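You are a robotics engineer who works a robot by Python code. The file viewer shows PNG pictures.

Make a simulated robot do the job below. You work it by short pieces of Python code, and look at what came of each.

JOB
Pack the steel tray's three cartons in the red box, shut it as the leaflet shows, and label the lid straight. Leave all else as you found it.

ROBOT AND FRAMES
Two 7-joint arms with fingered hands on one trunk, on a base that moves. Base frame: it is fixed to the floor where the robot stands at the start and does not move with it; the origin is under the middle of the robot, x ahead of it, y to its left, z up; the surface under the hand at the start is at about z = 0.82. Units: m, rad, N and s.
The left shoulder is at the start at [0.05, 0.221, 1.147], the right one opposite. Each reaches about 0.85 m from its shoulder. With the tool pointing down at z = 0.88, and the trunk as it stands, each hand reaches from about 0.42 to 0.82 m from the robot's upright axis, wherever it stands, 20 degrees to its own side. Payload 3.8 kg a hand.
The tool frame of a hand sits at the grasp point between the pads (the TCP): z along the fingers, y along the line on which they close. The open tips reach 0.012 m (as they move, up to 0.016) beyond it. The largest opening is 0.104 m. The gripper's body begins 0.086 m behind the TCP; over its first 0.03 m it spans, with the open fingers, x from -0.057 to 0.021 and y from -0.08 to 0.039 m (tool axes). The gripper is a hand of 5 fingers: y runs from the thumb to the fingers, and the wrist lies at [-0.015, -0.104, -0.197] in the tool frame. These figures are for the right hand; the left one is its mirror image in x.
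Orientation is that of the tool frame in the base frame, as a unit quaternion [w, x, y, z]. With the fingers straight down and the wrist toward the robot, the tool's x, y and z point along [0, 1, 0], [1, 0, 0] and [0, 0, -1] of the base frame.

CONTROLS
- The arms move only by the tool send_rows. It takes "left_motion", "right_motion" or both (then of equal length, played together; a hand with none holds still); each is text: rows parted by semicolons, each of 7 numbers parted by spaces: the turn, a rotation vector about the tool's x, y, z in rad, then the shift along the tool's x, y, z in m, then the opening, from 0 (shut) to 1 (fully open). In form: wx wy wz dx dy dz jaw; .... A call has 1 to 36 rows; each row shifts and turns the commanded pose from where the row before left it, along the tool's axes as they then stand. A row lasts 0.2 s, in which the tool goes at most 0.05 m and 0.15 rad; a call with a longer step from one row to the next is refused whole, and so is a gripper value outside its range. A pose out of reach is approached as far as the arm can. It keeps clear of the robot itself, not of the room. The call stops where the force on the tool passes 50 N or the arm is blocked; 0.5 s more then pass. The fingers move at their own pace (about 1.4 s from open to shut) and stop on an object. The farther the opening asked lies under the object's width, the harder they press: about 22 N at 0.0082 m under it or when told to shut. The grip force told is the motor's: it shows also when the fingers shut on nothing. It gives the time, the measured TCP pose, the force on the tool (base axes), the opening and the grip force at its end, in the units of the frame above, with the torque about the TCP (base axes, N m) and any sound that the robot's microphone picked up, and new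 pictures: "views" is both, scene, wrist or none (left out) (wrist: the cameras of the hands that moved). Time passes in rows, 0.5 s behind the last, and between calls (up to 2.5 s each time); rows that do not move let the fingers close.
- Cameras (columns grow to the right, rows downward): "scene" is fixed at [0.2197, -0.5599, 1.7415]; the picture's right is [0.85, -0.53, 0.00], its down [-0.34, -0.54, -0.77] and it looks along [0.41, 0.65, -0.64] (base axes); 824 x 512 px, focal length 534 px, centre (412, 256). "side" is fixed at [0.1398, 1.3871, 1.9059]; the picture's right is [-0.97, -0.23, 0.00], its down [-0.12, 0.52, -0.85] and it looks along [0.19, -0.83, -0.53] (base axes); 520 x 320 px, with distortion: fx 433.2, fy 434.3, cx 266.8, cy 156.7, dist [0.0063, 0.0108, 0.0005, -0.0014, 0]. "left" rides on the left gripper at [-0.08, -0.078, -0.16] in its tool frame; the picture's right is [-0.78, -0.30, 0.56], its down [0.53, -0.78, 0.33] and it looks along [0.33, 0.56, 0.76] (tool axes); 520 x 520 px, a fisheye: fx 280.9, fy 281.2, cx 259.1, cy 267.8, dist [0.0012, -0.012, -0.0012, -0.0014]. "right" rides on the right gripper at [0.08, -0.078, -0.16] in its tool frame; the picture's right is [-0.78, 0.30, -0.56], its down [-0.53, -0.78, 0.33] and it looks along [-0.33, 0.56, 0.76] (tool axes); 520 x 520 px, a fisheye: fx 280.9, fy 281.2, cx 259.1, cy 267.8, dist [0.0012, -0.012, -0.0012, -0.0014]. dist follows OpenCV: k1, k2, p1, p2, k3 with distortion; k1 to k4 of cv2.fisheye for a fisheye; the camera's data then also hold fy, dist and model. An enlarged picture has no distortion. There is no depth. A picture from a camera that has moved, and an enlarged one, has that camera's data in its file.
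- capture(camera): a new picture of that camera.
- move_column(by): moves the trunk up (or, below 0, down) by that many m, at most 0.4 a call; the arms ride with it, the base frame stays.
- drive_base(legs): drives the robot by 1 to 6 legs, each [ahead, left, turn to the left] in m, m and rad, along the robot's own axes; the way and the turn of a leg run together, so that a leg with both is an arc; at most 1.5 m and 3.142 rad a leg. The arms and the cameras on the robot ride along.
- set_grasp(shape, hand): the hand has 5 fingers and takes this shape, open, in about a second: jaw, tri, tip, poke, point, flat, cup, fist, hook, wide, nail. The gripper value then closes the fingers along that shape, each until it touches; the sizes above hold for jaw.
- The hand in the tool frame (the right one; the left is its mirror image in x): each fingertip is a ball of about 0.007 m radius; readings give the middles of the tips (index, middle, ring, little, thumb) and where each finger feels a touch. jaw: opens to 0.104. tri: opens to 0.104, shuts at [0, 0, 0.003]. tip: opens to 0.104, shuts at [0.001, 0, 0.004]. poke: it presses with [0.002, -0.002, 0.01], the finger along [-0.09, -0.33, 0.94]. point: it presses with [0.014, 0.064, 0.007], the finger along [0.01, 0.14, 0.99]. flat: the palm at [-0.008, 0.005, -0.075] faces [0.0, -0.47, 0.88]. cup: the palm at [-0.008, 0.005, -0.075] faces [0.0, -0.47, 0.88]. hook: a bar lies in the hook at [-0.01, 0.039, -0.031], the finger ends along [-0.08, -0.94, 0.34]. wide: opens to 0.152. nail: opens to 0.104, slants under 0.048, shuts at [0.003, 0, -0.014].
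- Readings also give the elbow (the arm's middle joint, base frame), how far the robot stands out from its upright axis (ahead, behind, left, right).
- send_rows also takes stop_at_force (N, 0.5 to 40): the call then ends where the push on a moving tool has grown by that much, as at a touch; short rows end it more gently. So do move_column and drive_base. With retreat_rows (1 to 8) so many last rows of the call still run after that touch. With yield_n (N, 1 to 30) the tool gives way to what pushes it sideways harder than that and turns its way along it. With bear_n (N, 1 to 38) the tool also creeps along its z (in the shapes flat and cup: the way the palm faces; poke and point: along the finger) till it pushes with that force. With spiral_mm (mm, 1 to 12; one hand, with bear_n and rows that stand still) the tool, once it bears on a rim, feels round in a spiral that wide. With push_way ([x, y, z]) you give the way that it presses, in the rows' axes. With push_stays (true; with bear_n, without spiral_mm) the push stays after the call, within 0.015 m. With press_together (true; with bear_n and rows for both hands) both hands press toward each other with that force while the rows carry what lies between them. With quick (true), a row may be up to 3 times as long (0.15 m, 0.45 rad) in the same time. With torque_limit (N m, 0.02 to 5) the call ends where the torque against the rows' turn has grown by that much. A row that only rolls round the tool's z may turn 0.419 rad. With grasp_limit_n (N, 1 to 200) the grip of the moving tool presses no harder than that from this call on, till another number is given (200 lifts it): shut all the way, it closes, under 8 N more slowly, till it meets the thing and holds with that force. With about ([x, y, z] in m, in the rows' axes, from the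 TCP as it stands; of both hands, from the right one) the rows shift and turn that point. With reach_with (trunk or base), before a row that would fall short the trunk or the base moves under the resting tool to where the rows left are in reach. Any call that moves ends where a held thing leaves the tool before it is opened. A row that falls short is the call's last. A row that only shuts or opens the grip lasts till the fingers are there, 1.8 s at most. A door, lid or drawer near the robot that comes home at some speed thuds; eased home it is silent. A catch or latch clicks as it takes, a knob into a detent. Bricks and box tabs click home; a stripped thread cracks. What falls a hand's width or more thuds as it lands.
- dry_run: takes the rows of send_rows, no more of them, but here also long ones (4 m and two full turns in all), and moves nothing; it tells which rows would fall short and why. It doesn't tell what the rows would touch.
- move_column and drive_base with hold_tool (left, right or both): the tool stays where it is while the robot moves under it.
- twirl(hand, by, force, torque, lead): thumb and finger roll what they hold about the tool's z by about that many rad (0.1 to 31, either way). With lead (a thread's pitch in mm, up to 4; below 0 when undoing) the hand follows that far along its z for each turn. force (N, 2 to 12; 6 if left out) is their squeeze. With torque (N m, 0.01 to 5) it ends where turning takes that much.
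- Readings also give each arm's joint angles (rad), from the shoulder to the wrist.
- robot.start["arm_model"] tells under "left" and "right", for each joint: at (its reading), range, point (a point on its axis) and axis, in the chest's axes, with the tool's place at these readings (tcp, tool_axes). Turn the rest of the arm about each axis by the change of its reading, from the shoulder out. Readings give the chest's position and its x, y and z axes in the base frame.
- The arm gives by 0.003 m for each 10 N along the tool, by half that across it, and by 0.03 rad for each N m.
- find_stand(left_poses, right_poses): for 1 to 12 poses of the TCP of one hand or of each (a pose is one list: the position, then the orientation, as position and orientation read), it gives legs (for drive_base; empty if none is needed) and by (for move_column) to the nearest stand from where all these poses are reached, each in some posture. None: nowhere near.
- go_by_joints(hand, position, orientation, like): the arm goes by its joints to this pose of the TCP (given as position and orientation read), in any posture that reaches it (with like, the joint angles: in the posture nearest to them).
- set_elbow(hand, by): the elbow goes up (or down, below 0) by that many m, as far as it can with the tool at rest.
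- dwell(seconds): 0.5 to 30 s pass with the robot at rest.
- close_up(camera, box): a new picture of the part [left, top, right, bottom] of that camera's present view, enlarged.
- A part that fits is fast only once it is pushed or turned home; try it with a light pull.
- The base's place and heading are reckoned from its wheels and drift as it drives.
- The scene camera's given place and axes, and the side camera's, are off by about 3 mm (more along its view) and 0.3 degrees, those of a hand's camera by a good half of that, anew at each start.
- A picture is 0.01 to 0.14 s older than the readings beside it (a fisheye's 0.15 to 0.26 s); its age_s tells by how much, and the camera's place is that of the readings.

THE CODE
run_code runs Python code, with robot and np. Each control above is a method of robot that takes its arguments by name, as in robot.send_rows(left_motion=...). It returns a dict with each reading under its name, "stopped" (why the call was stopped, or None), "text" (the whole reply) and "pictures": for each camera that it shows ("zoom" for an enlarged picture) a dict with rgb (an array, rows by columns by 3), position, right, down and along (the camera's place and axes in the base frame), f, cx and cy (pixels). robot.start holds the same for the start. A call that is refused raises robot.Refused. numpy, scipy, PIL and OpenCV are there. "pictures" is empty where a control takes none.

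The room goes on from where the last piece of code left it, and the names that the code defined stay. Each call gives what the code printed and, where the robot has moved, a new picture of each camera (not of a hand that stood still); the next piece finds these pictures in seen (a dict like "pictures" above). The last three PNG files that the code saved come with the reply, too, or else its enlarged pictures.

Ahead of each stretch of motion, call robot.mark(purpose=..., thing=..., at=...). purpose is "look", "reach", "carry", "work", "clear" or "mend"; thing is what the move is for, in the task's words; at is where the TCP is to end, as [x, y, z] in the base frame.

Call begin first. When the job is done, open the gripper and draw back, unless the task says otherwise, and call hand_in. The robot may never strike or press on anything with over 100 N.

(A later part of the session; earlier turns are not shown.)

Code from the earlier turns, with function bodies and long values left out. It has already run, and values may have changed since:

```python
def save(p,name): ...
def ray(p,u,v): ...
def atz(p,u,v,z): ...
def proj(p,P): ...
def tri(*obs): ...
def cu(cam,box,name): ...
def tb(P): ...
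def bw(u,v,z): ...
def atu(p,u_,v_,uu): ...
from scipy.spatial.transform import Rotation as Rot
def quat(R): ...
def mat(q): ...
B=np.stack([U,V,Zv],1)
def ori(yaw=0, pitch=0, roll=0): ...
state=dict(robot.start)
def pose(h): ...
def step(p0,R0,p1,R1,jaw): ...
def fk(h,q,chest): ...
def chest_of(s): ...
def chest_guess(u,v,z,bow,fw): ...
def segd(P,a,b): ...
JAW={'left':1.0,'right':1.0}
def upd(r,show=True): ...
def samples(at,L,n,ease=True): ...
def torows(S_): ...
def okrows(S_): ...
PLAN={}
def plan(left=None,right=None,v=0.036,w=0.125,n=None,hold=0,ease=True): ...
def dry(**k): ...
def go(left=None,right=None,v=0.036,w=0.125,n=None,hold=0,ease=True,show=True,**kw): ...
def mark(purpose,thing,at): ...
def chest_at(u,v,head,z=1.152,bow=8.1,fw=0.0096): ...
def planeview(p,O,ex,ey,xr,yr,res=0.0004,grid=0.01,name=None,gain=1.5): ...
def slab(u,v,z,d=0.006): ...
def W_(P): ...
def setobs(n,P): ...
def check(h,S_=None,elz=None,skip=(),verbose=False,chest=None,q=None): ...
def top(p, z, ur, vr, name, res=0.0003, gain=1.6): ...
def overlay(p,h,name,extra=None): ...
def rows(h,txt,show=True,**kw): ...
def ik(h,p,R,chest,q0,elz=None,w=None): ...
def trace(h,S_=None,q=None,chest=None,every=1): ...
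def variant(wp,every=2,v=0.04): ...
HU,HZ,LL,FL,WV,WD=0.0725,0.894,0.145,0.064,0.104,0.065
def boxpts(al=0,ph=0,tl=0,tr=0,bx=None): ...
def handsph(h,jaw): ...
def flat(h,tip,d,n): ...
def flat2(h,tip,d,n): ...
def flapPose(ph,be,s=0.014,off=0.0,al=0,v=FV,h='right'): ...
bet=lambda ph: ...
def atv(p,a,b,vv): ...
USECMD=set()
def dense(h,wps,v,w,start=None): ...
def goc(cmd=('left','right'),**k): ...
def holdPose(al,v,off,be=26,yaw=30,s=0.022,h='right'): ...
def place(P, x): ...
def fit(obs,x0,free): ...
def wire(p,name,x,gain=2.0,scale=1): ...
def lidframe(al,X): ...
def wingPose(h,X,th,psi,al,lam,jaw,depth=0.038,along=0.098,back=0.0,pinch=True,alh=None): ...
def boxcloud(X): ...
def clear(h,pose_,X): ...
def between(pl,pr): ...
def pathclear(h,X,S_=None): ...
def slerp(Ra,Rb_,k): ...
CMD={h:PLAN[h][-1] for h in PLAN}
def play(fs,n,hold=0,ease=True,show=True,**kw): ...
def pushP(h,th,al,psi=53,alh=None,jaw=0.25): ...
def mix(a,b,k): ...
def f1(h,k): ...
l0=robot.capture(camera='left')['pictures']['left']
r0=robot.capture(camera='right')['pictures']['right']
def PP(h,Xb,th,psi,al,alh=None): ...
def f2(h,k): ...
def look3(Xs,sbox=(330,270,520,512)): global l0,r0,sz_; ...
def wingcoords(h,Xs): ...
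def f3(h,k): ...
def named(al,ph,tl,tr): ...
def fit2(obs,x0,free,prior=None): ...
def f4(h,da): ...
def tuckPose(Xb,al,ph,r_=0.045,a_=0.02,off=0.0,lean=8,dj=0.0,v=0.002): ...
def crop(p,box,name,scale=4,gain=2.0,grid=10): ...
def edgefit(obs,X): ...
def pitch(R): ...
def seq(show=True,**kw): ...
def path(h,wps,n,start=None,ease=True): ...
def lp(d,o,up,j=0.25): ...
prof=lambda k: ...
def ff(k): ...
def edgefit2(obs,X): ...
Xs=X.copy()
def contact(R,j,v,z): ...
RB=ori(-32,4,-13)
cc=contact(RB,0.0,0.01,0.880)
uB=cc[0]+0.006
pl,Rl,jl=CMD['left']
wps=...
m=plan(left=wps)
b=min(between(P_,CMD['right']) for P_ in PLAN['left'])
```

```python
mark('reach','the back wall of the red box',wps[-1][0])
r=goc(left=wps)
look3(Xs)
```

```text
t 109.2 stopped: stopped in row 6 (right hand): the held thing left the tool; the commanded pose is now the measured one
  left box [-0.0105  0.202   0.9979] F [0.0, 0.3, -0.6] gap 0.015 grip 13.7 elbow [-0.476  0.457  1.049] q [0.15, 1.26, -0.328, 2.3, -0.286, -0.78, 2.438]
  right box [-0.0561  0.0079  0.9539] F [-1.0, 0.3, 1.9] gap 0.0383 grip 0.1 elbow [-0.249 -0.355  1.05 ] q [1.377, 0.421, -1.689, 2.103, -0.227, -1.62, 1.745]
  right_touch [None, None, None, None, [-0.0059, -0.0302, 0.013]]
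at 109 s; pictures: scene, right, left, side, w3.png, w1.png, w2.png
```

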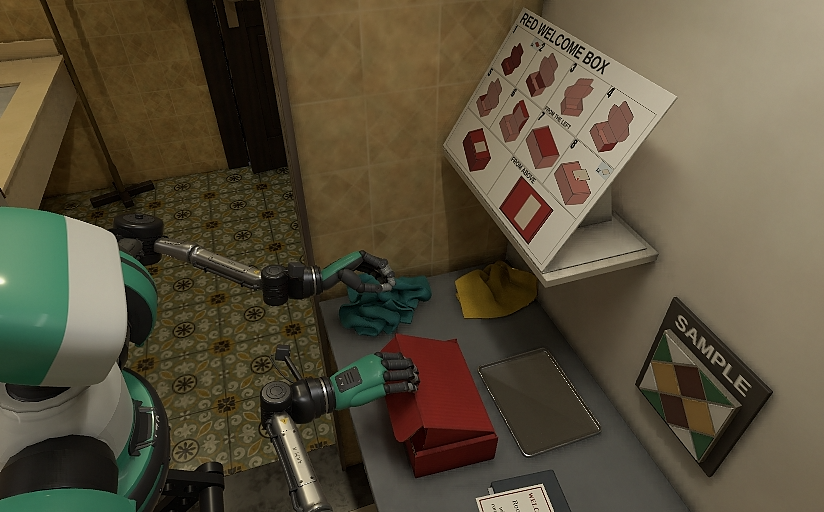

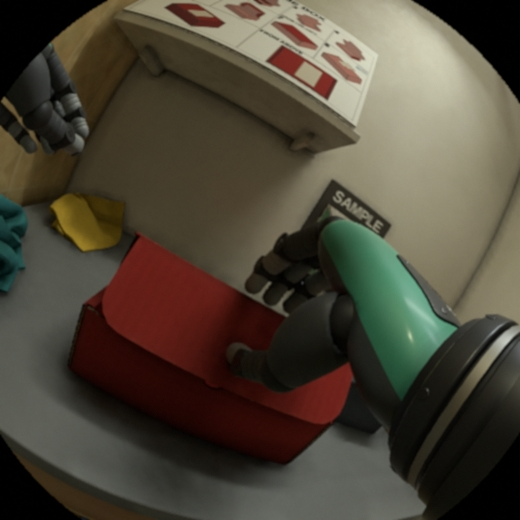

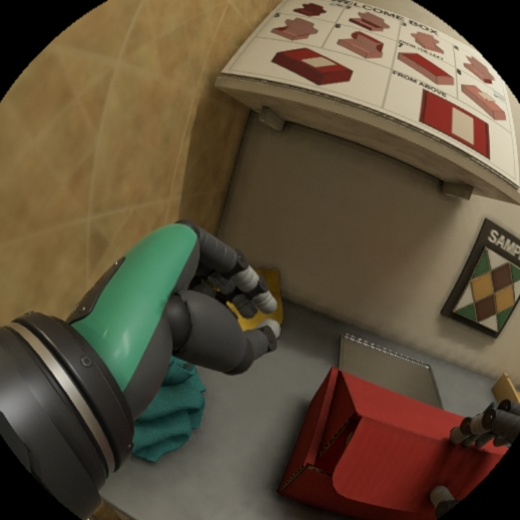

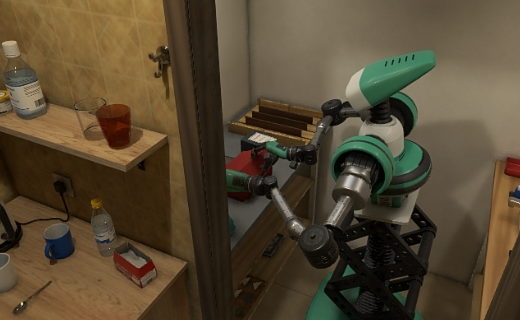

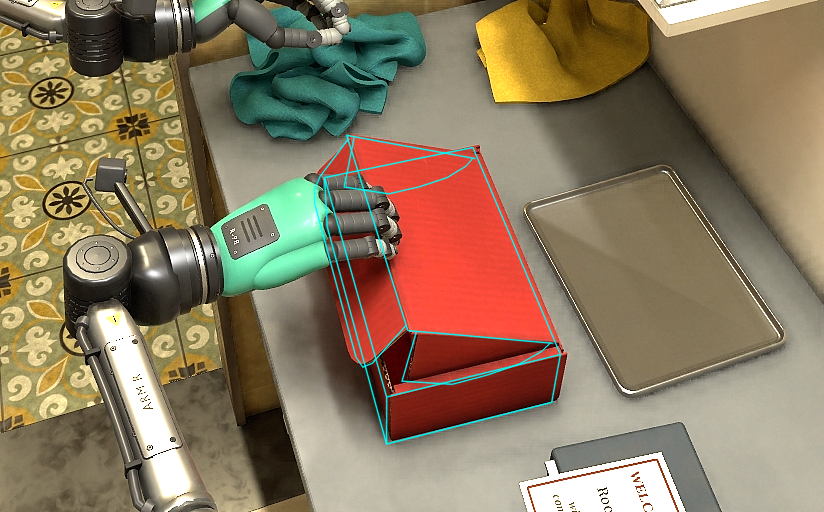

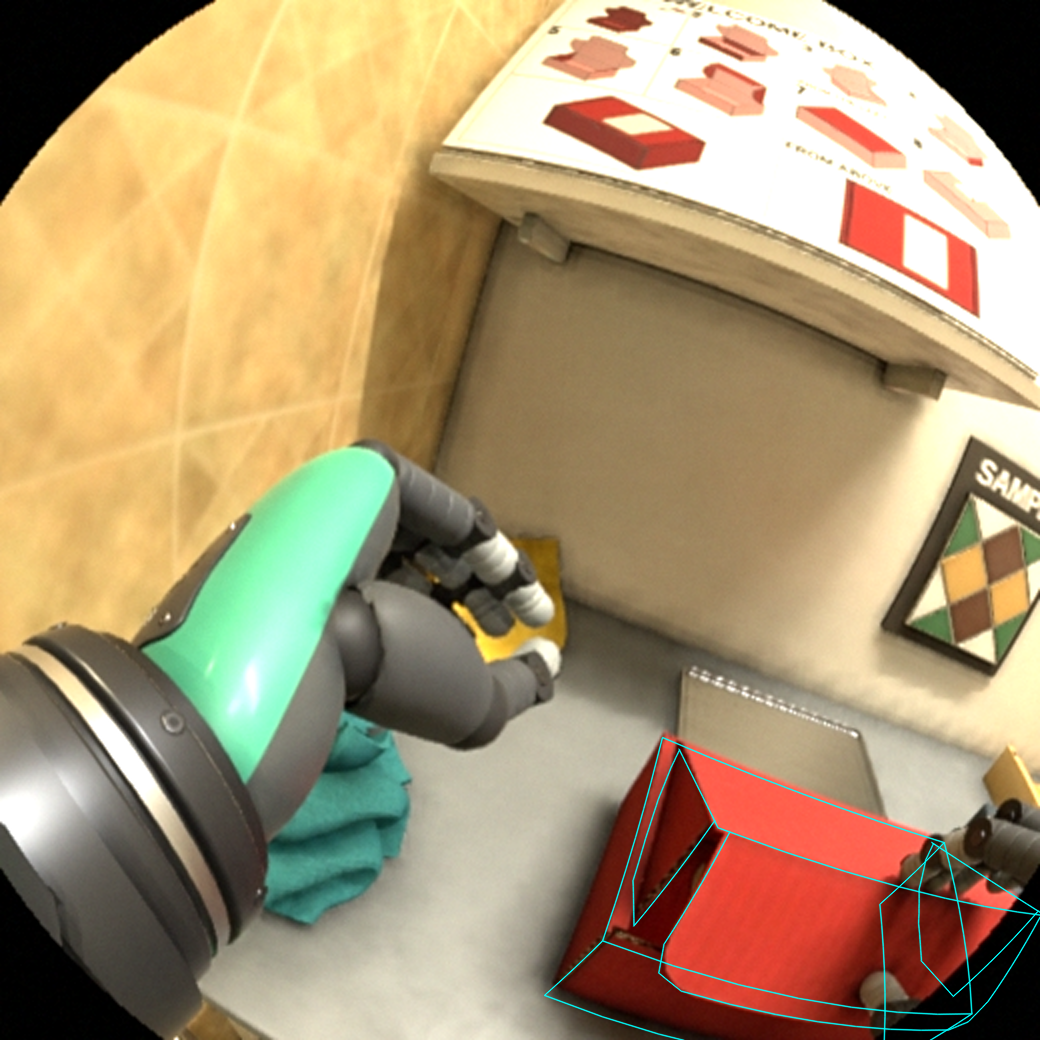

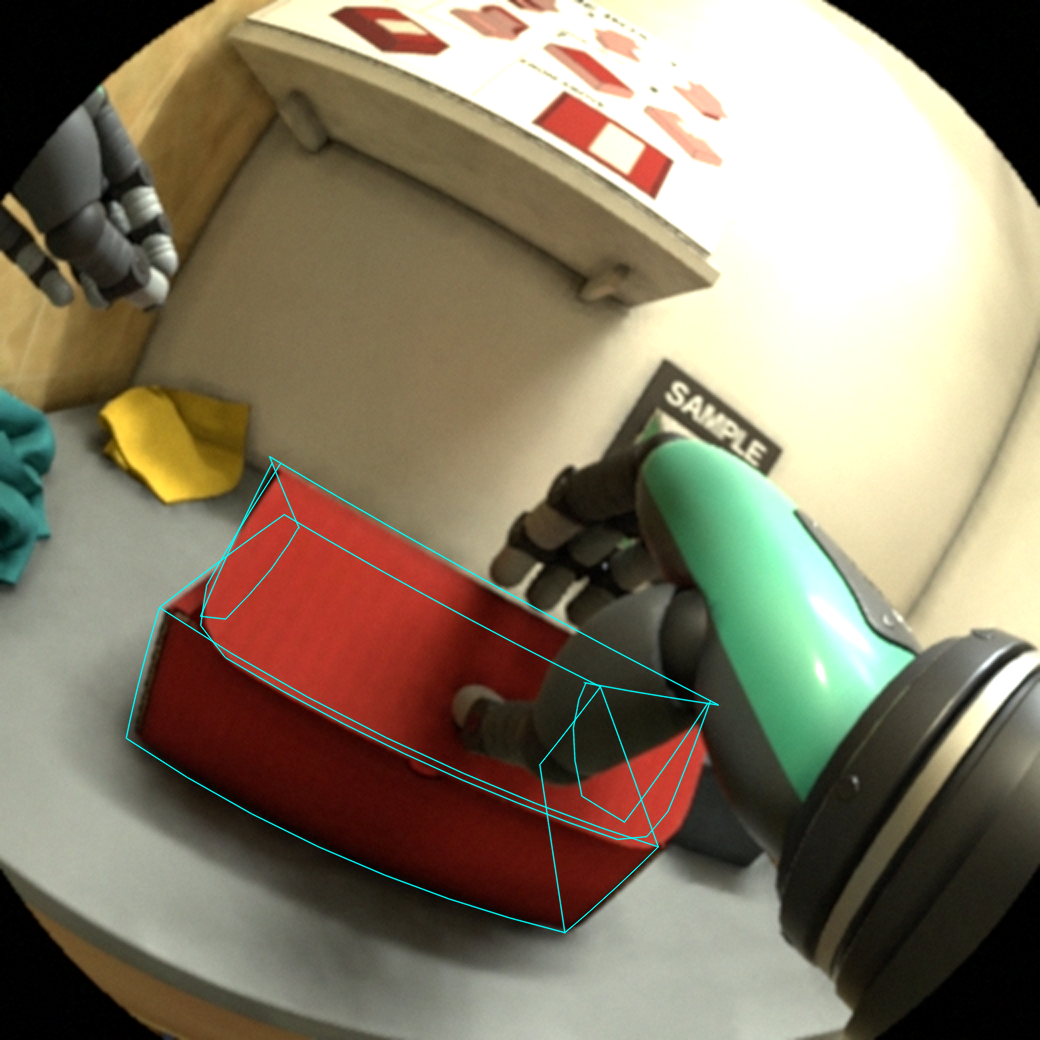

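```python
for h in ('left','right'):
    p,R=pose(h); CMD[h]=(p,R,state[h+'_finger_gap']/0.104); JAW[h]=CMD[h][2]
print(r['text'][:1500])
z2=cu('scene',[385,385,505,485],'z2')
crop(z2,(0,0,824,512),'c1',1,grid=20)
crop(r0,(50,215,380,480),'c2',3)
crop(l0,(260,350,520,520),'c3',4)
```

```text
t: 109.2
left_position: [0.5994, 0.1311, 0.9979]
left_orientation: [0.522, 0.501, 0.683, -0.104]
left_force: [0.0, 0.3, -0.6]
left_moment: [0.02, 0.01, 0.02]
left_finger_gap: 0.015
left_gripper_force: 13.7
left_shape: jaw
left_fingertips: [[-0.0059, 0.0074, 0.0016], [0.0112, 0.0117, 0.0026], [0.0278, 0.0141, 0.0003], [0.0435, 0.0162, -0.012], [-0.0005, -0.0031, -0.0019]]
left_joint angles: [0.15, 1.26, -0.328, 2.3, -0.286, -0.78, 2.438]
left_elbow: [0.2045, 0.4855, 1.049]
right_position: [0.5107, -0.0475, 0.9539]
right_orientation: [0.252, 0.721, 0.583, 0.277]
right_force: [-1.0, 0.3, 1.9]
right_moment: [0.02, 0.05, -0.02]
right_finger_gap: 0.0383
right_gripper_force: 0.1
right_shape: jaw
right_fingertips: [[0.0058, 0.0258, 0.004], [-0.0108, 0.0257, 0.0034], [-0.0281, 0.0269, 0.0002], [-0.0417, 0.0288, -0.012], [-0.0003, -0.0278, 0.0033]]
right_touch: [-, -, -, -, [-0.0059, -0.0302, 0.013]]
right_joint angles: [1.377, 0.421, -1.689, 2.103, -0.227, -1.62, 1.745]
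right_elbow: [0.2404, -0.3572, 1.0502]
left joints allow a turn about the tool's z of: [0.698, -2.094]
trunk travel left (down, up): [-0.226, 0.231]
robot x, y, heading: [0.0113, 0.0232, -0.235]
stands out: [0.57, 0.327, 0.573, 0.37]
chest position: [0.021, 0.0189, 1.1532]
chest axes: [[0.9628, -0.2315, -0.1392], [0.2338, 0.9723, 0.0], [0.1353, -0.0326, 0.9903]]
stopped in row 6 (right hand): the held thing left the tool; the commanded pose is now the measured one
at 109 s; pictures: c1.png, c2.png, c3.png
```

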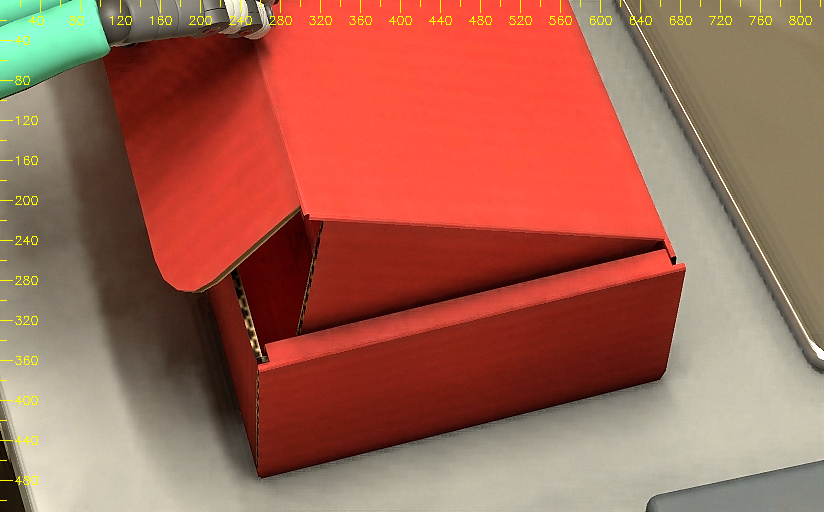

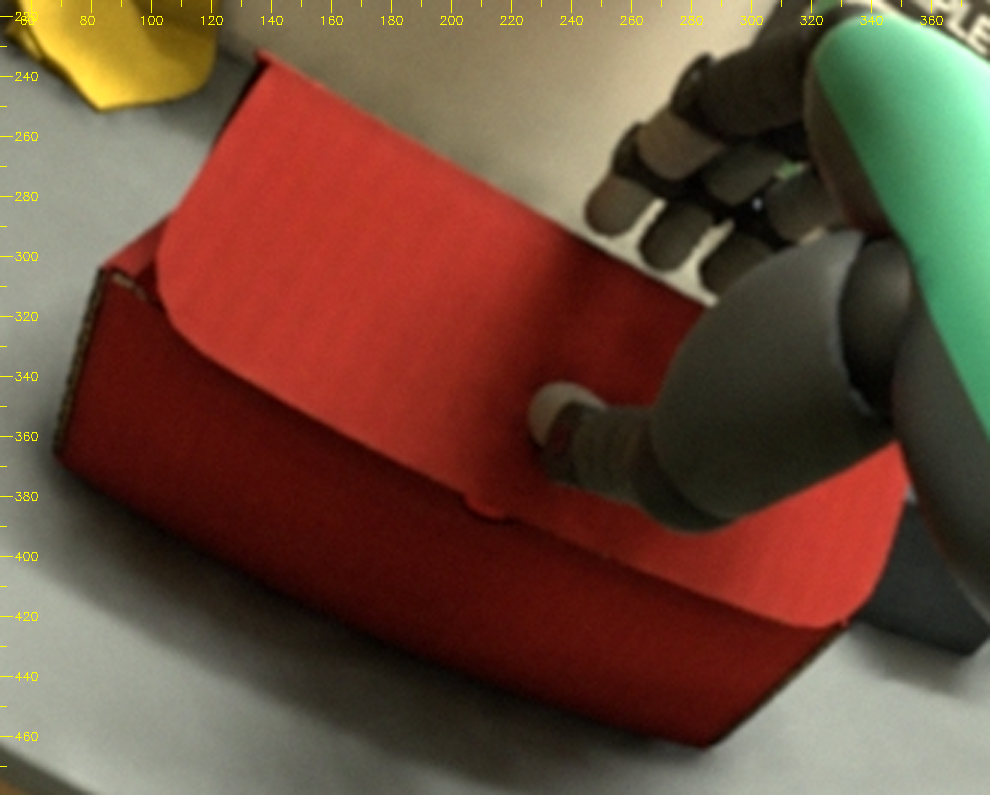

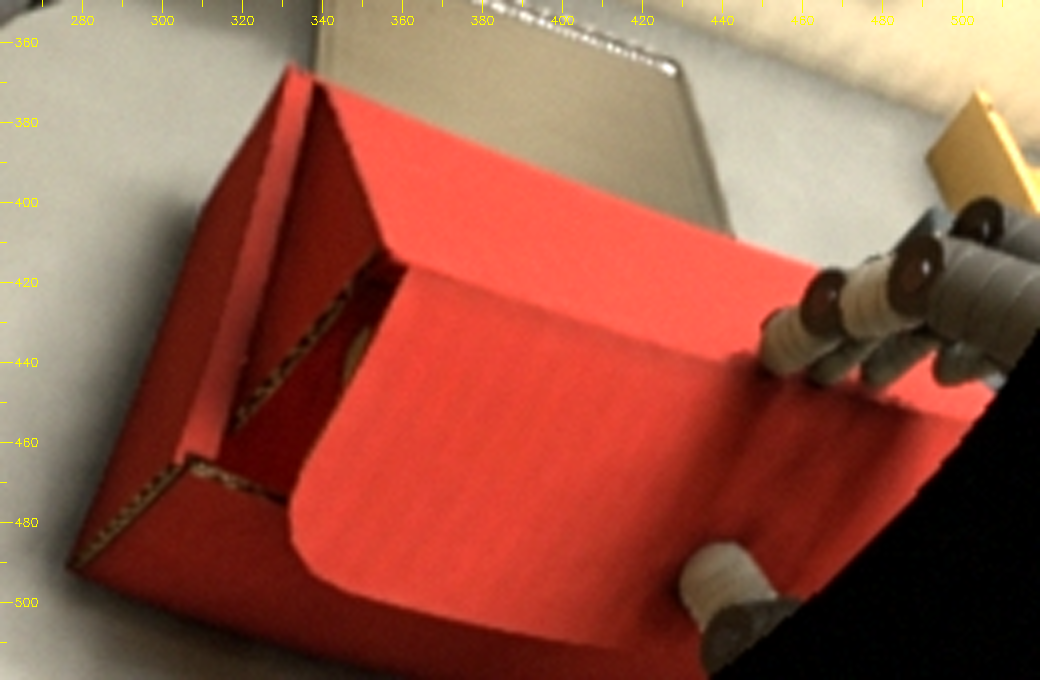

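```python
obs=[(z2,'FRt',258,367),(z2,'FRb',260,477),(z2,'BRt',686,266),(z2,'BRb',663,378),(z2,'KR',304,218),(r0,'FLt',82.5,303.5),(r0,'FLb',68.5,368),(r0,'FRb',285,464),(r0,'KL',135,230.5),(l0,'FLb',276,491.5),(l0,'FLt',302.5,464),(l0,'KL',356,413),(l0,'BLt',332,365)]
X=fit(obs,Xs,[0,1,2,4])
X[5]=edgefit2([(r0,120,335),(r0,190,374),(r0,300,418),(l0,350,498),(l0,400,509),(z2,128,150),(z2,150,240)],X)
N=named(*X[4:]); print('tip in box',N['EL'],'K',N['KL']); Xs=X.copy()
BC=boxcloud(Xs); cc=contact(RB,0.0,0.01,0.880); print(cc); uB=cc[0]+0.006
pl,Rl,jl=CMD['left']
wps=[(bw(0.08,0.145,0.995),slerp(Rl,RB,0.57),0.0),(bw(uB+0.005,0.045,0.945),slerp(Rl,RB,0.95),0),(bw(uB+0.003,0.013,0.905),RB,0),(bw(uB,0.01,0.880),RB,0)]
USECMD.add('left'); m=plan(left=wps); USECMD.clear()
print(len(PLAN['left'])); pathclear('left',Xs); check('left',skip=('lid','walls')); b=min(between(P_,CMD['right']) for P_ in PLAN['left']); print(b)
assert b[0]>0.035
mark('reach','the back wall of the red box',wps[-1][0])
r=goc(left=wps)
look3(Xs)
```

```text
u,v,yaw,tilt,al,ph,tl,tr [ 0.0216  0.0023 -4.3978  0.     63.1072 86.2206 90.     90.    ] res mm [1.7 1.9 3.  1.9 1.5 2.5 3.1 4.  1.3 2.3 0.9 0.9 2. ]
[77.5612] [ 0.2  0.9 -0.2 -1.8 -2.2  0.8  1.3]
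tip in box [-0.1006  0.081   0.9062] K [-0.0568  0.104   0.9596]
(np.float64(0.11699999999999997), 'thumb', array([0.109, 0.019, 0.894]))
15
left {'lid': (0.007, 'thumb', 14), 'walls': (0.006, 'thumb', 14)}
left {'room': (np.float64(0.038), 'forearm', 7)} ikerr 0.0 elbow end [-0.24   0.27   1.065] min z 1.051 q [ 1.37  0.41 -1.2   1.02  1.41 -0.88  0.  ]
(0.049, 'cam', 'finger')
t 112.5 stopped: None
  left box [0.124  0.0091 0.8775] F [-0.7, 0.4, -0.3] gap 0.0 grip 14.7 elbow [-0.24   0.266  1.063] q [1.365, 0.394, -1.19, 1.0, 1.405, -0.887, -0.003]
  right box [-0.0556  0.0078  0.9536] F [-1.6, 0.8, 2.3] gap 0.0394 grip 0.1 elbow [-0.249 -0.355  1.05 ] q [1.377, 0.421, -1.689, 2.103, -0.227, -1.618, 1.745]
  right_touch [None, None, None, None, [-0.0059, -0.0305, 0.011]]
at 112 s; pictures: scene, left, side, w3.png, w1.png, w2.png
```

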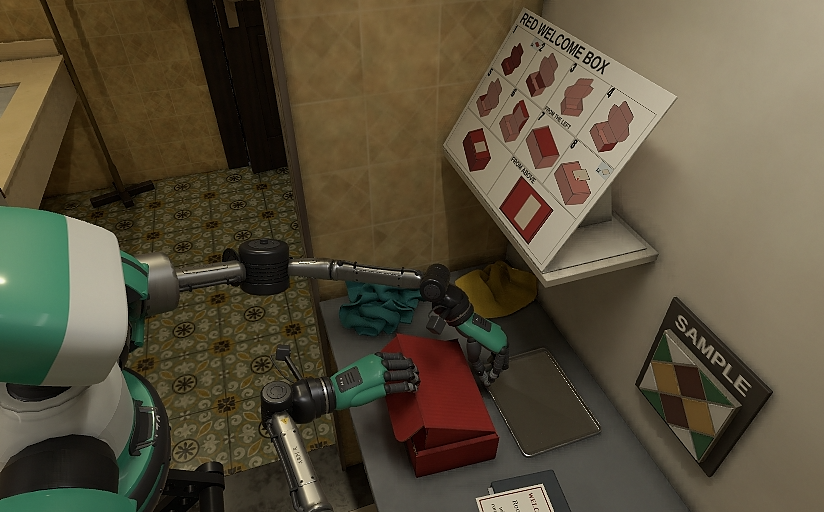

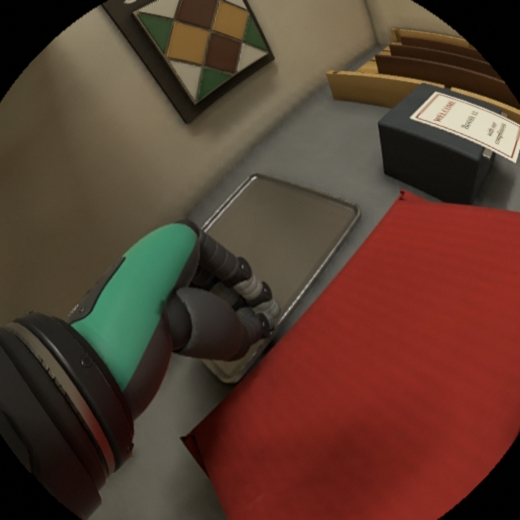

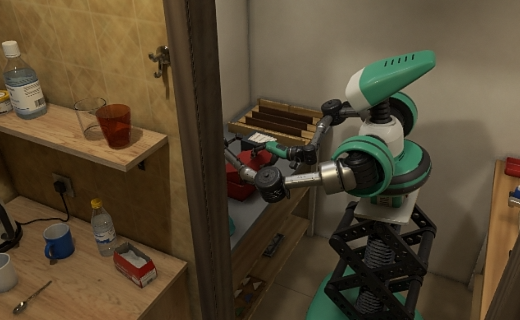

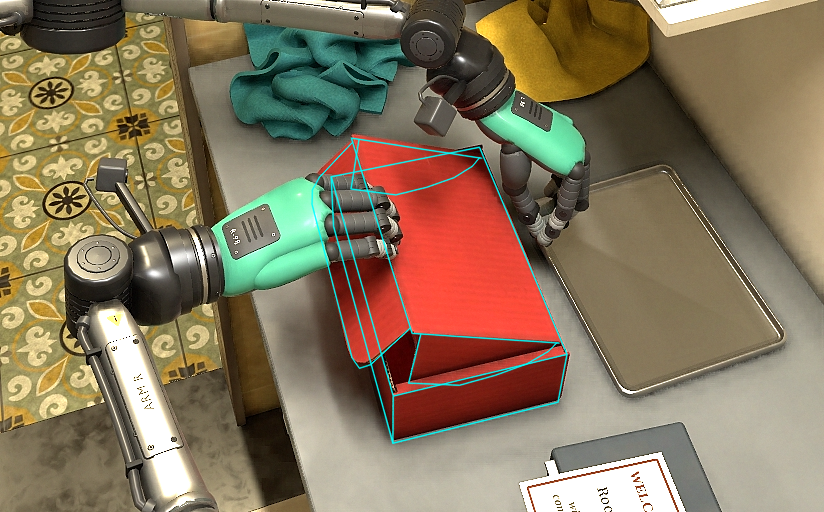

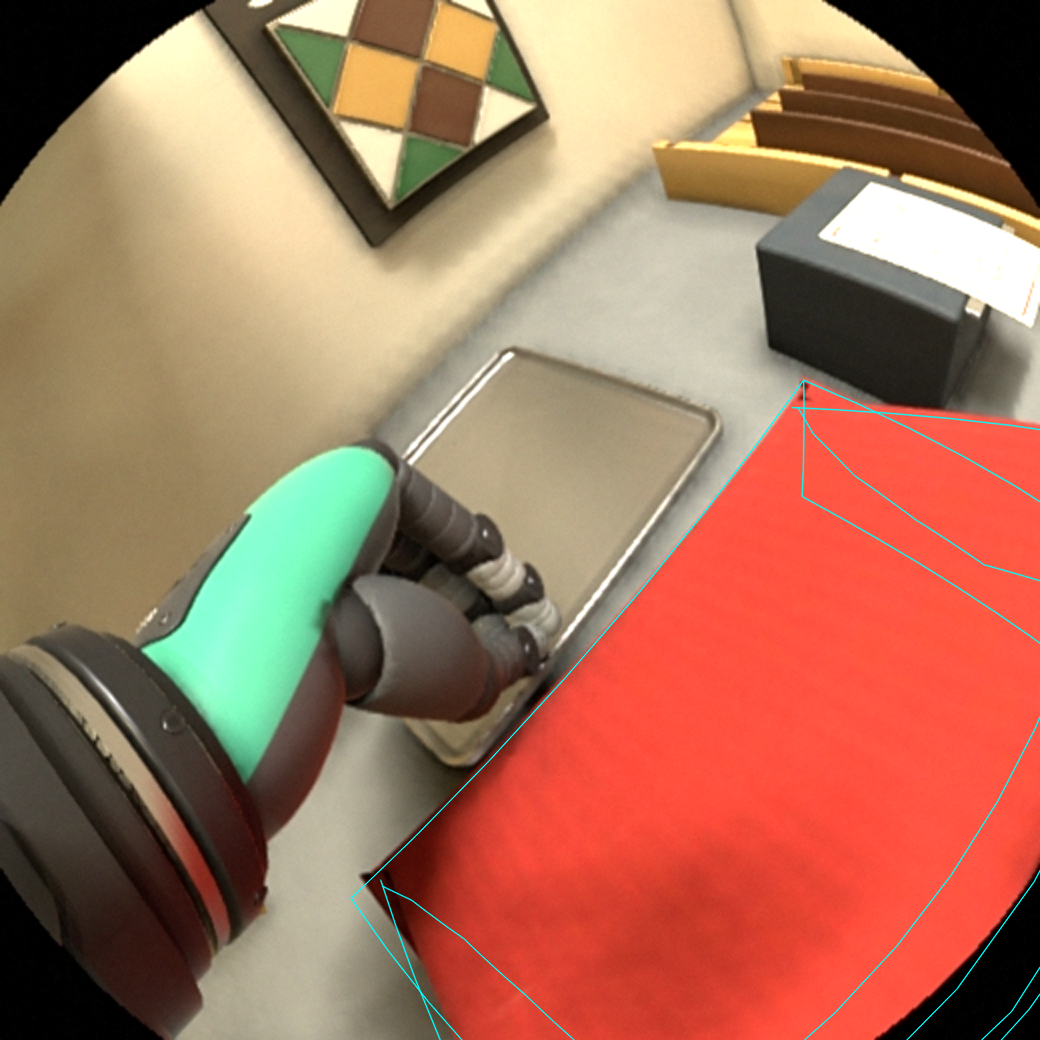

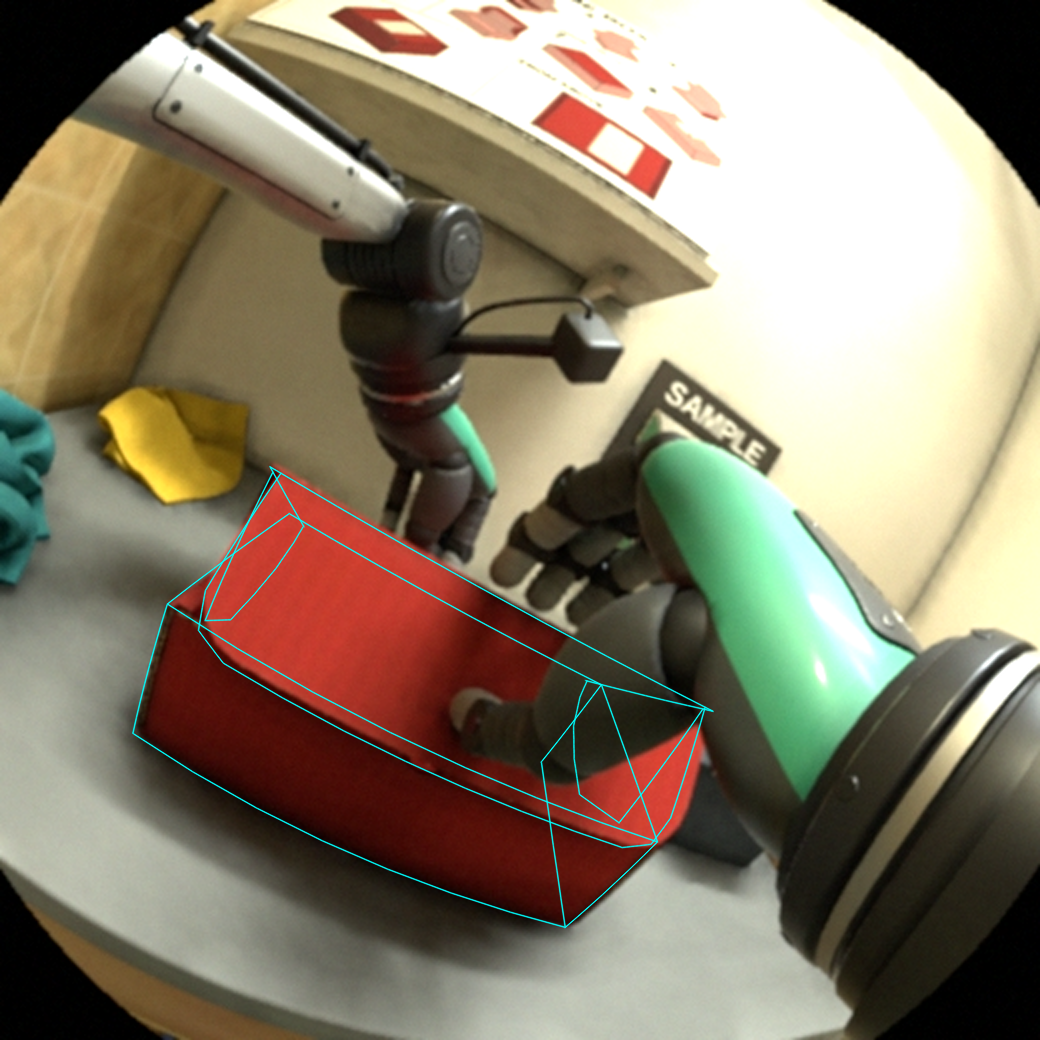

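```python
lab_l1=l0
pl,Rl,jl=CMD['left']; pr,Rr,jr=CMD['right']; jr=0.378
PL1=(pl+B@np.array([-0.043,0.002,0.0]),ori(-32,0,-15),0.0); PR1=(pr+np.array([0,0,0.002]),Rr,jr)
print(between(PL1,PR1))
Sl=path('left',[PL1],7); Sr=path('right',[PR1],7)
mark('work','the front flap of the red box',PL1[0])
r=seq(left=Sl,right=Sr)
X=Xs.copy(); X[0]=-0.009; X[1]=0.004; X[4]=56.5; X[5]=112; look3(X)
```

```text
(0.036, 'cam', 'finger')
t 114.4 stopped: None
  left box [0.0831 0.0129 0.8796] F [5.3, -0.9, 2.1] gap 0.0 grip 15.2 elbow [-0.251  0.301  1.067] q [1.361, 0.508, -1.236, 1.208, 1.414, -0.942, 0.127]
  right box [-0.0577  0.0062  0.9549] F [-3.9, -0.2, 1.0] gap 0.0404 grip 0.1 elbow [-0.247 -0.355  1.052] q [1.377, 0.422, -1.686, 2.11, -0.222, -1.621, 1.742]
  left_touch [None, None, None, None, [-0.0014, -0.016, -0.0133]]
  right_touch [None, None, None, None, [-0.0036, -0.0285, 0.0103]]
left err [ 0.0031  0.0009 -0.0004] F box [5.4 0.3 2.1]
right err [-0.0017 -0.0017 -0.001 ] F box [-3.8 -1.1  1. ]
at 114 s; pictures: scene, left, side, w3.png, w1.png, w2.png
```

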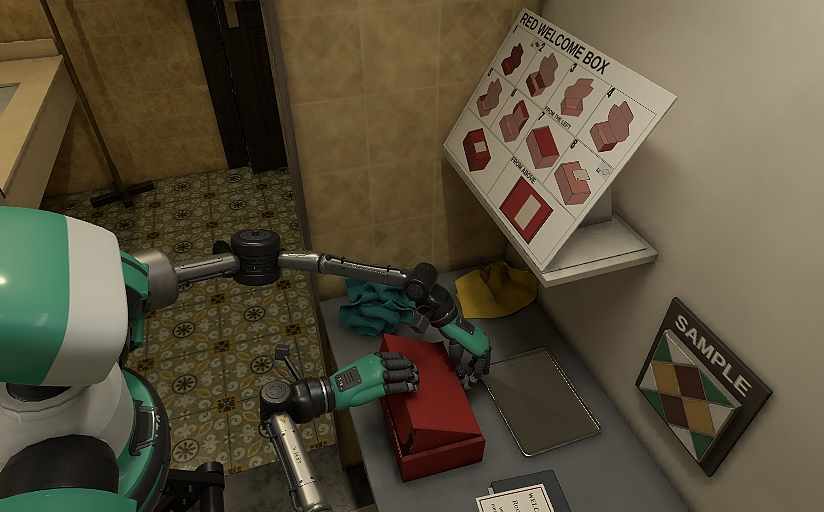

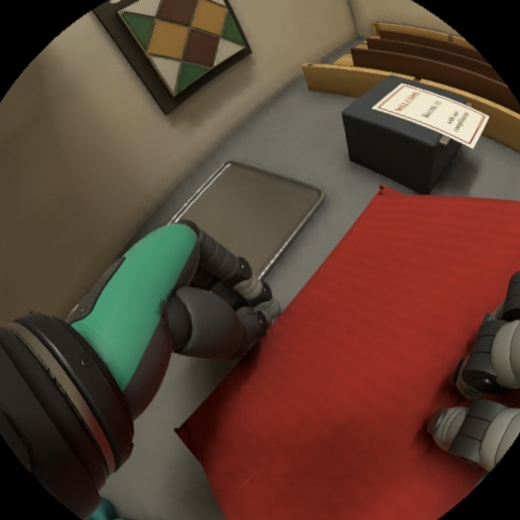

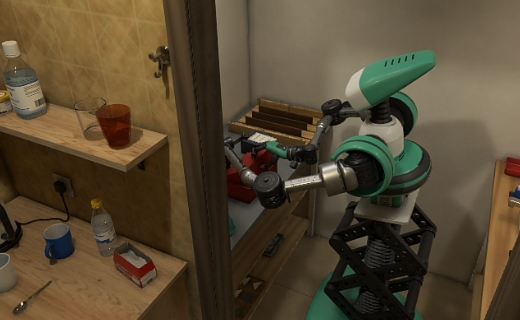

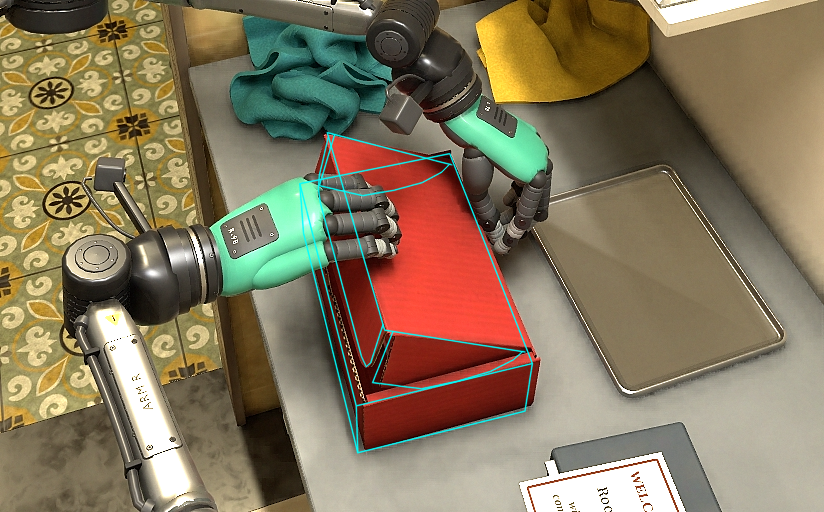

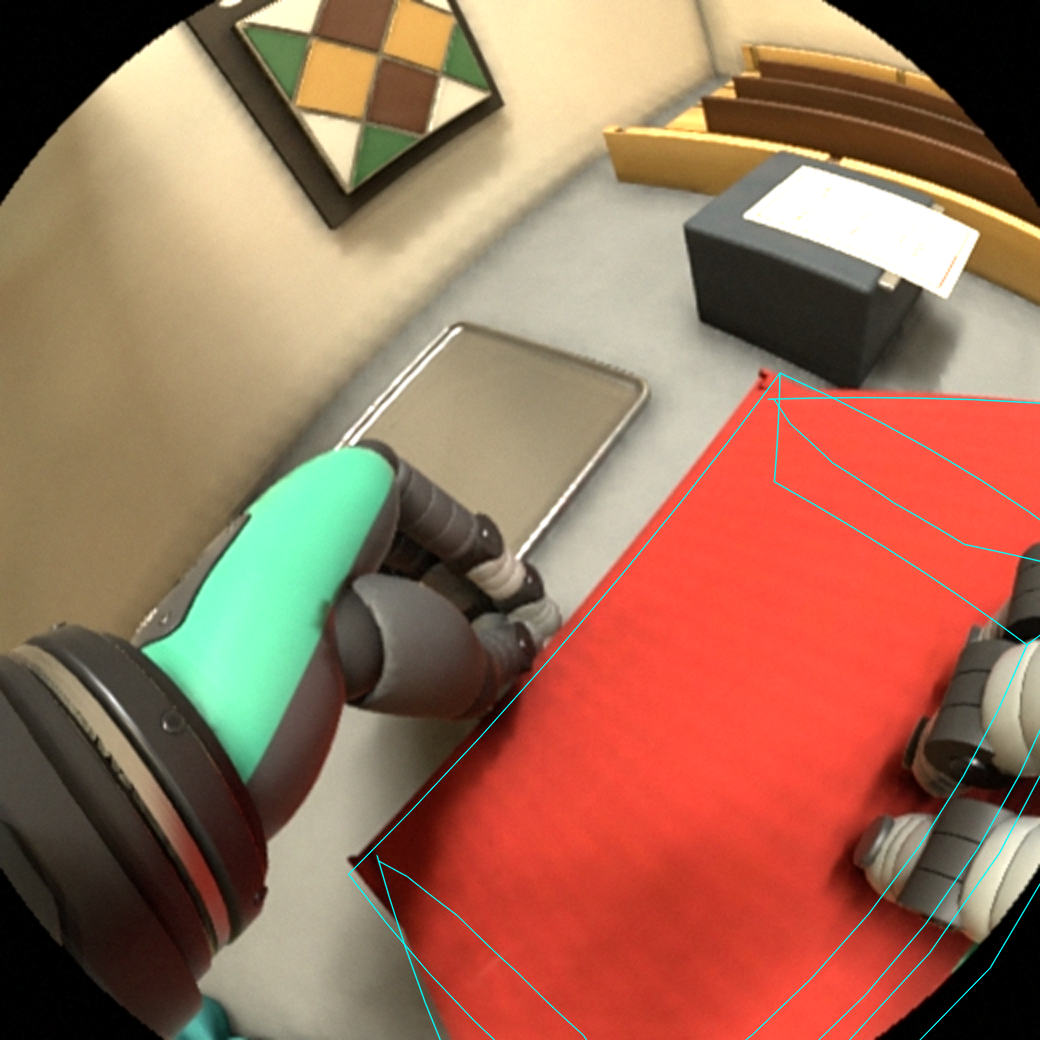

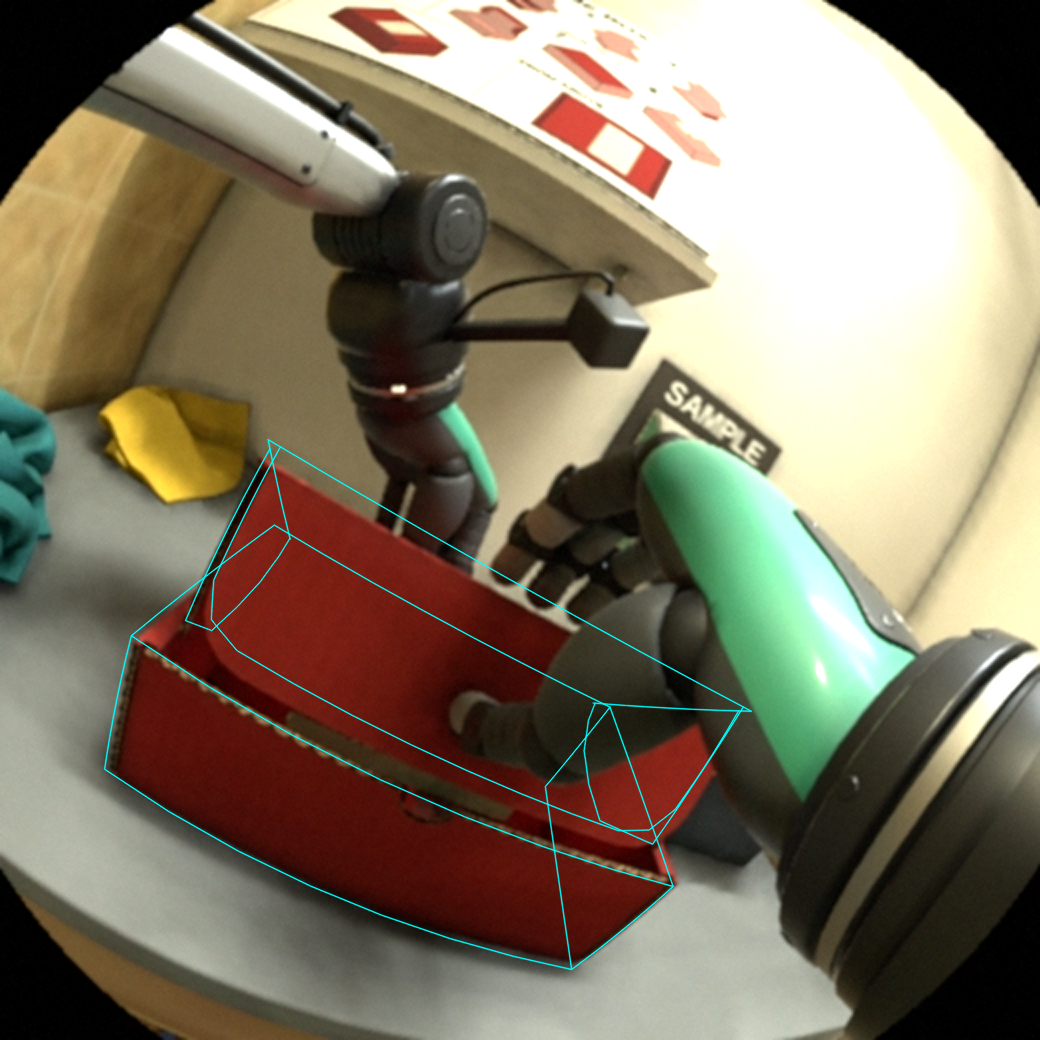

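```python
lab_l2=l0
z2=cu('scene',[375,385,495,485],'z2')
crop(z2,(0,0,824,512),'c1',1,grid=20)
crop(r0,(40,215,380,495),'c2',3)
```

```text
at 114 s; pictures: z2.png, c1.png, c2.png
```

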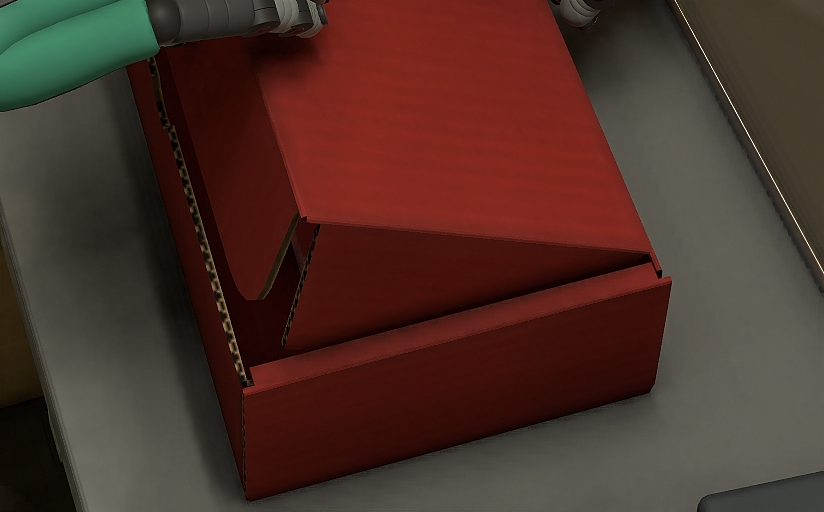

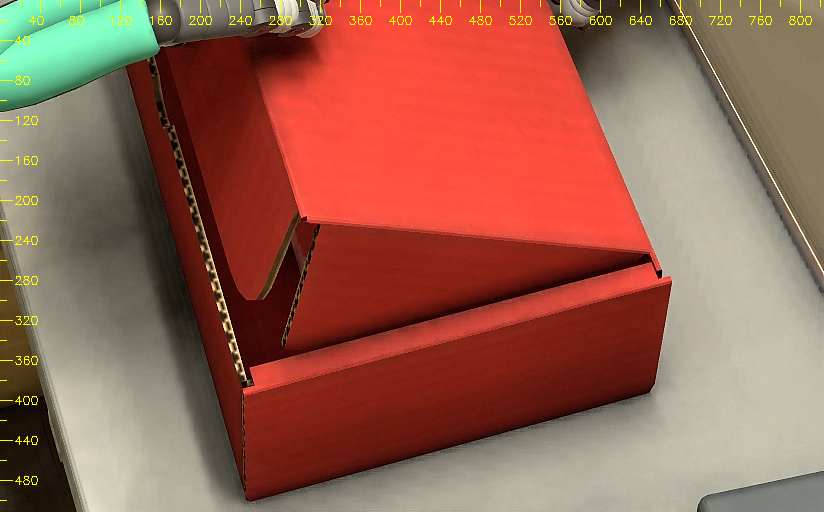

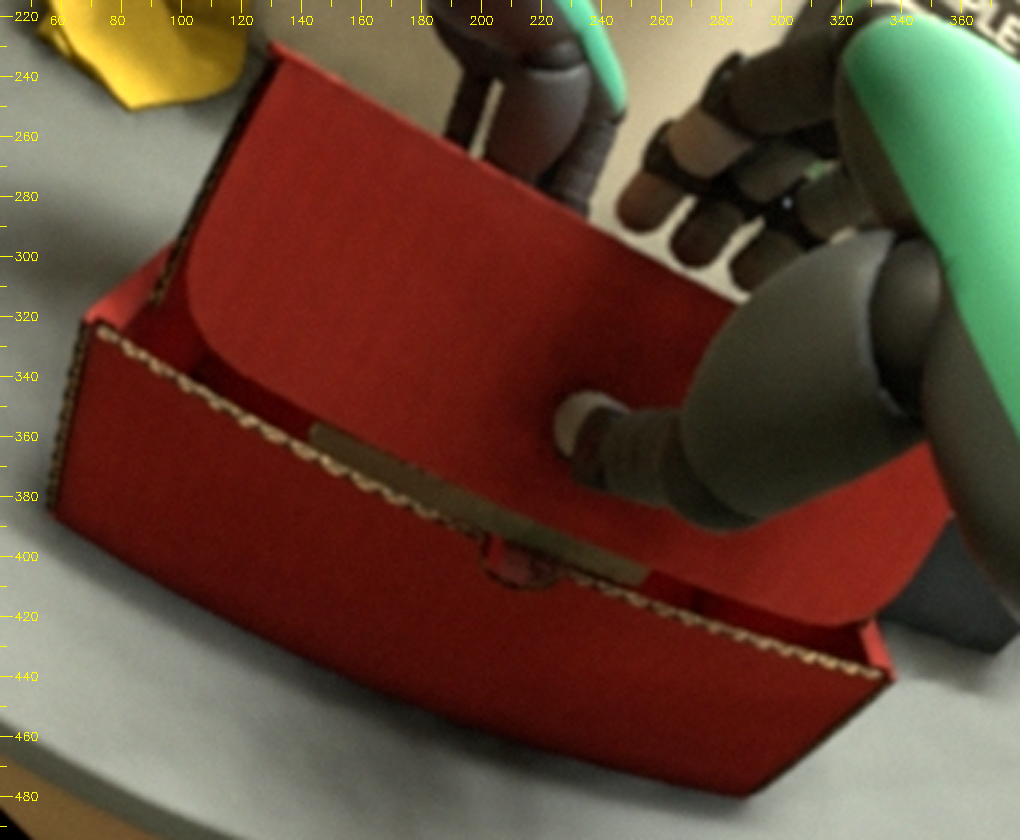

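```python
obs=[(z2,'FRt',244,390),(z2,'FRb',248,500),(z2,'BRt',672,279),(z2,'BRb',653,391),(z2,'KR',303,219),(r0,'FLt',67.5,321),(r0,'FLb',56,386),(r0,'FRb',288,480.5),(r0,'FRt',338,441),(r0,'KL',130.5,228.5),(l0,'BLt',174,430),(l0,'BRt',382,185)]
X=fit(obs,X,[0,1,2,4])
X[5]=edgefit2([(r0,125,344),(r0,200,385),(r0,300,420),(z2,185,130),(z2,222,245)],X)
N=named(*X[4:]); print('tip in box',N['EL'],'K',N['KL']); Xs=X.copy()
H,e,n,Y=lidframe(X[4],X); p,R=pose('right'); T=[tb(p+R@t) for t in np.array(state['right_fingertips'])]
K=H+LL*e; ph=np.radians(X[5]); f=e*np.cos(ph)+n*np.sin(ph); no=e*np.sin(ph)-n*np.cos(ph)
print('thumb r,off,v',(T[4]-K)@f,(T[4]-K)@no,(T[4]-K)@Y); print('fingers a,off',[(round(-(t-K)@e,4),round(-(t-K)@n,4)) for t in T[:4]])
def arc(P_,d,X=Xs):
    H,e,n,Y=lidframe(X[4],X); Q=Rot.from_rotvec(-(B@Y)*np.radians(d)).as_matrix(); Hw=W_(H)
    return (Hw+Q@(P_[0]-Hw),Q@P_[1],P_[2])
for d in (0,3,6,8,10):
    P_=arc(CMD['right'],d); X2=X.copy(); X2[4]+=d; print(d,tb(P_[0]),pitch(P_[1]),clear('right',P_,X2),named(*X2[4:])['EL'],between(CMD['left'],P_))
```

```text
u,v,yaw,tilt,al,ph,tl,tr [ -0.0043   0.0028  -3.2714   0.      59.2341 112.      90.      90.    ] res mm [1.5 2.3 3.4 2.8 1.  2.8 1.8 2.2 3.8 0.8 4.8 1.5]
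[103.9199] [ 1.7  3.4  0.7 -0.6 -1.9]
tip in box [-0.0721  0.081   0.9021] K [-0.0521  0.104   0.9682]
thumb r,off,v 0.03876928331792718 0.009281776142697453 0.0010424281886863165
fingers a,off [(np.float64(0.0167), np.float64(0.0135)), (np.float64(0.0183), np.float64(0.0123)), (np.float64(0.0173), np.float64(0.0144)), (np.float64(0.0087), np.float64(0.0189))]
0 [-0.0561  0.0079  0.9559] 43.6 {'lid': (0.006, 'finger'), 'flap': (-0.001, 'thumb')} [-0.0721  0.081   0.9021] (0.036, 'cam', 'finger')
3 [-0.0592  0.0081  0.9493] 46.5 {'lid': (0.006, 'finger'), 'flap': (-0.001, 'thumb'), 'walls': (0.023, 'thumb')} [-0.0723  0.081   0.8946] (0.044, 'cam', 'finger')
6 [-0.0619  0.0082  0.9426] 49.5 {'lid': (0.006, 'finger'), 'flap': (-0.001, 'thumb'), 'walls': (0.015, 'thumb')} [-0.0721  0.081   0.887 ] (0.052, 'cam', 'finger')
8 [-0.0635  0.0083  0.938 ] 51.5 {'lid': (0.006, 'finger'), 'flap': (-0.001, 'thumb'), 'walls': (0.01, 'thumb')} [-0.0718  0.081   0.8819] (0.057, 'cam', 'finger')
10 [-0.0649  0.0084  0.9334] 53.5 {'lid': (0.006, 'finger'), 'flap': (-0.001, 'thumb'), 'walls': (0.005, 'thumb')} [-0.0713  0.081   0.8769] (0.063, 'cam', 'finger')
at 114 s; pictures: none, as the robot has not moved
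```

```python
pr,Rr,jr=CMD['right']; dU=B@np.array([np.cos(np.radians(-3.3)),np.sin(np.radians(-3.3)),0])
A1=(pr+0.0035*dU+[0,0,-0.0003],Rr,jr); A2=(pr+0.0068*dU+[0,0,-0.001],Rr,jr)
Sr=[A1,A2]+[arc(A2,d) for d in (2.5,5.5,8,9.5)]
mark('work','the front flap of the red box',Sr[-1][0])
r=seq(right=Sr)
X=Xs.copy(); X[4]=68.5; X[5]=112; look3(X)
```

```text
t 116.1 stopped: None
  left box [0.0827 0.0128 0.8797] F [4.9, -0.7, 3.0] gap 0.0 grip 15.2 elbow [-0.251  0.301  1.067] q [1.363, 0.508, -1.236, 1.208, 1.414, -0.944, 0.129]
  right box [-0.0575  0.0072  0.9347] F [-2.9, 0.4, 2.4] gap 0.0372 grip 0.0 elbow [-0.252 -0.349  1.035] q [1.326, 0.398, -1.806, 2.044, -0.483, -1.644, 1.82]
  left_touch [None, None, None, None, [-0.0011, -0.0155, -0.0137]]
  right_touch [[0.0052, 0.0207, 0.0069], [-0.0107, 0.0203, 0.0049], None, None, [-0.0002, -0.0223, 0.0078]]
right err [ 0.0003 -0.0008  0.0001] F box [-2.9 -0.3  2.4]
at 116 s; pictures: scene, right, side, w3.png, w1.png, w2.png
```

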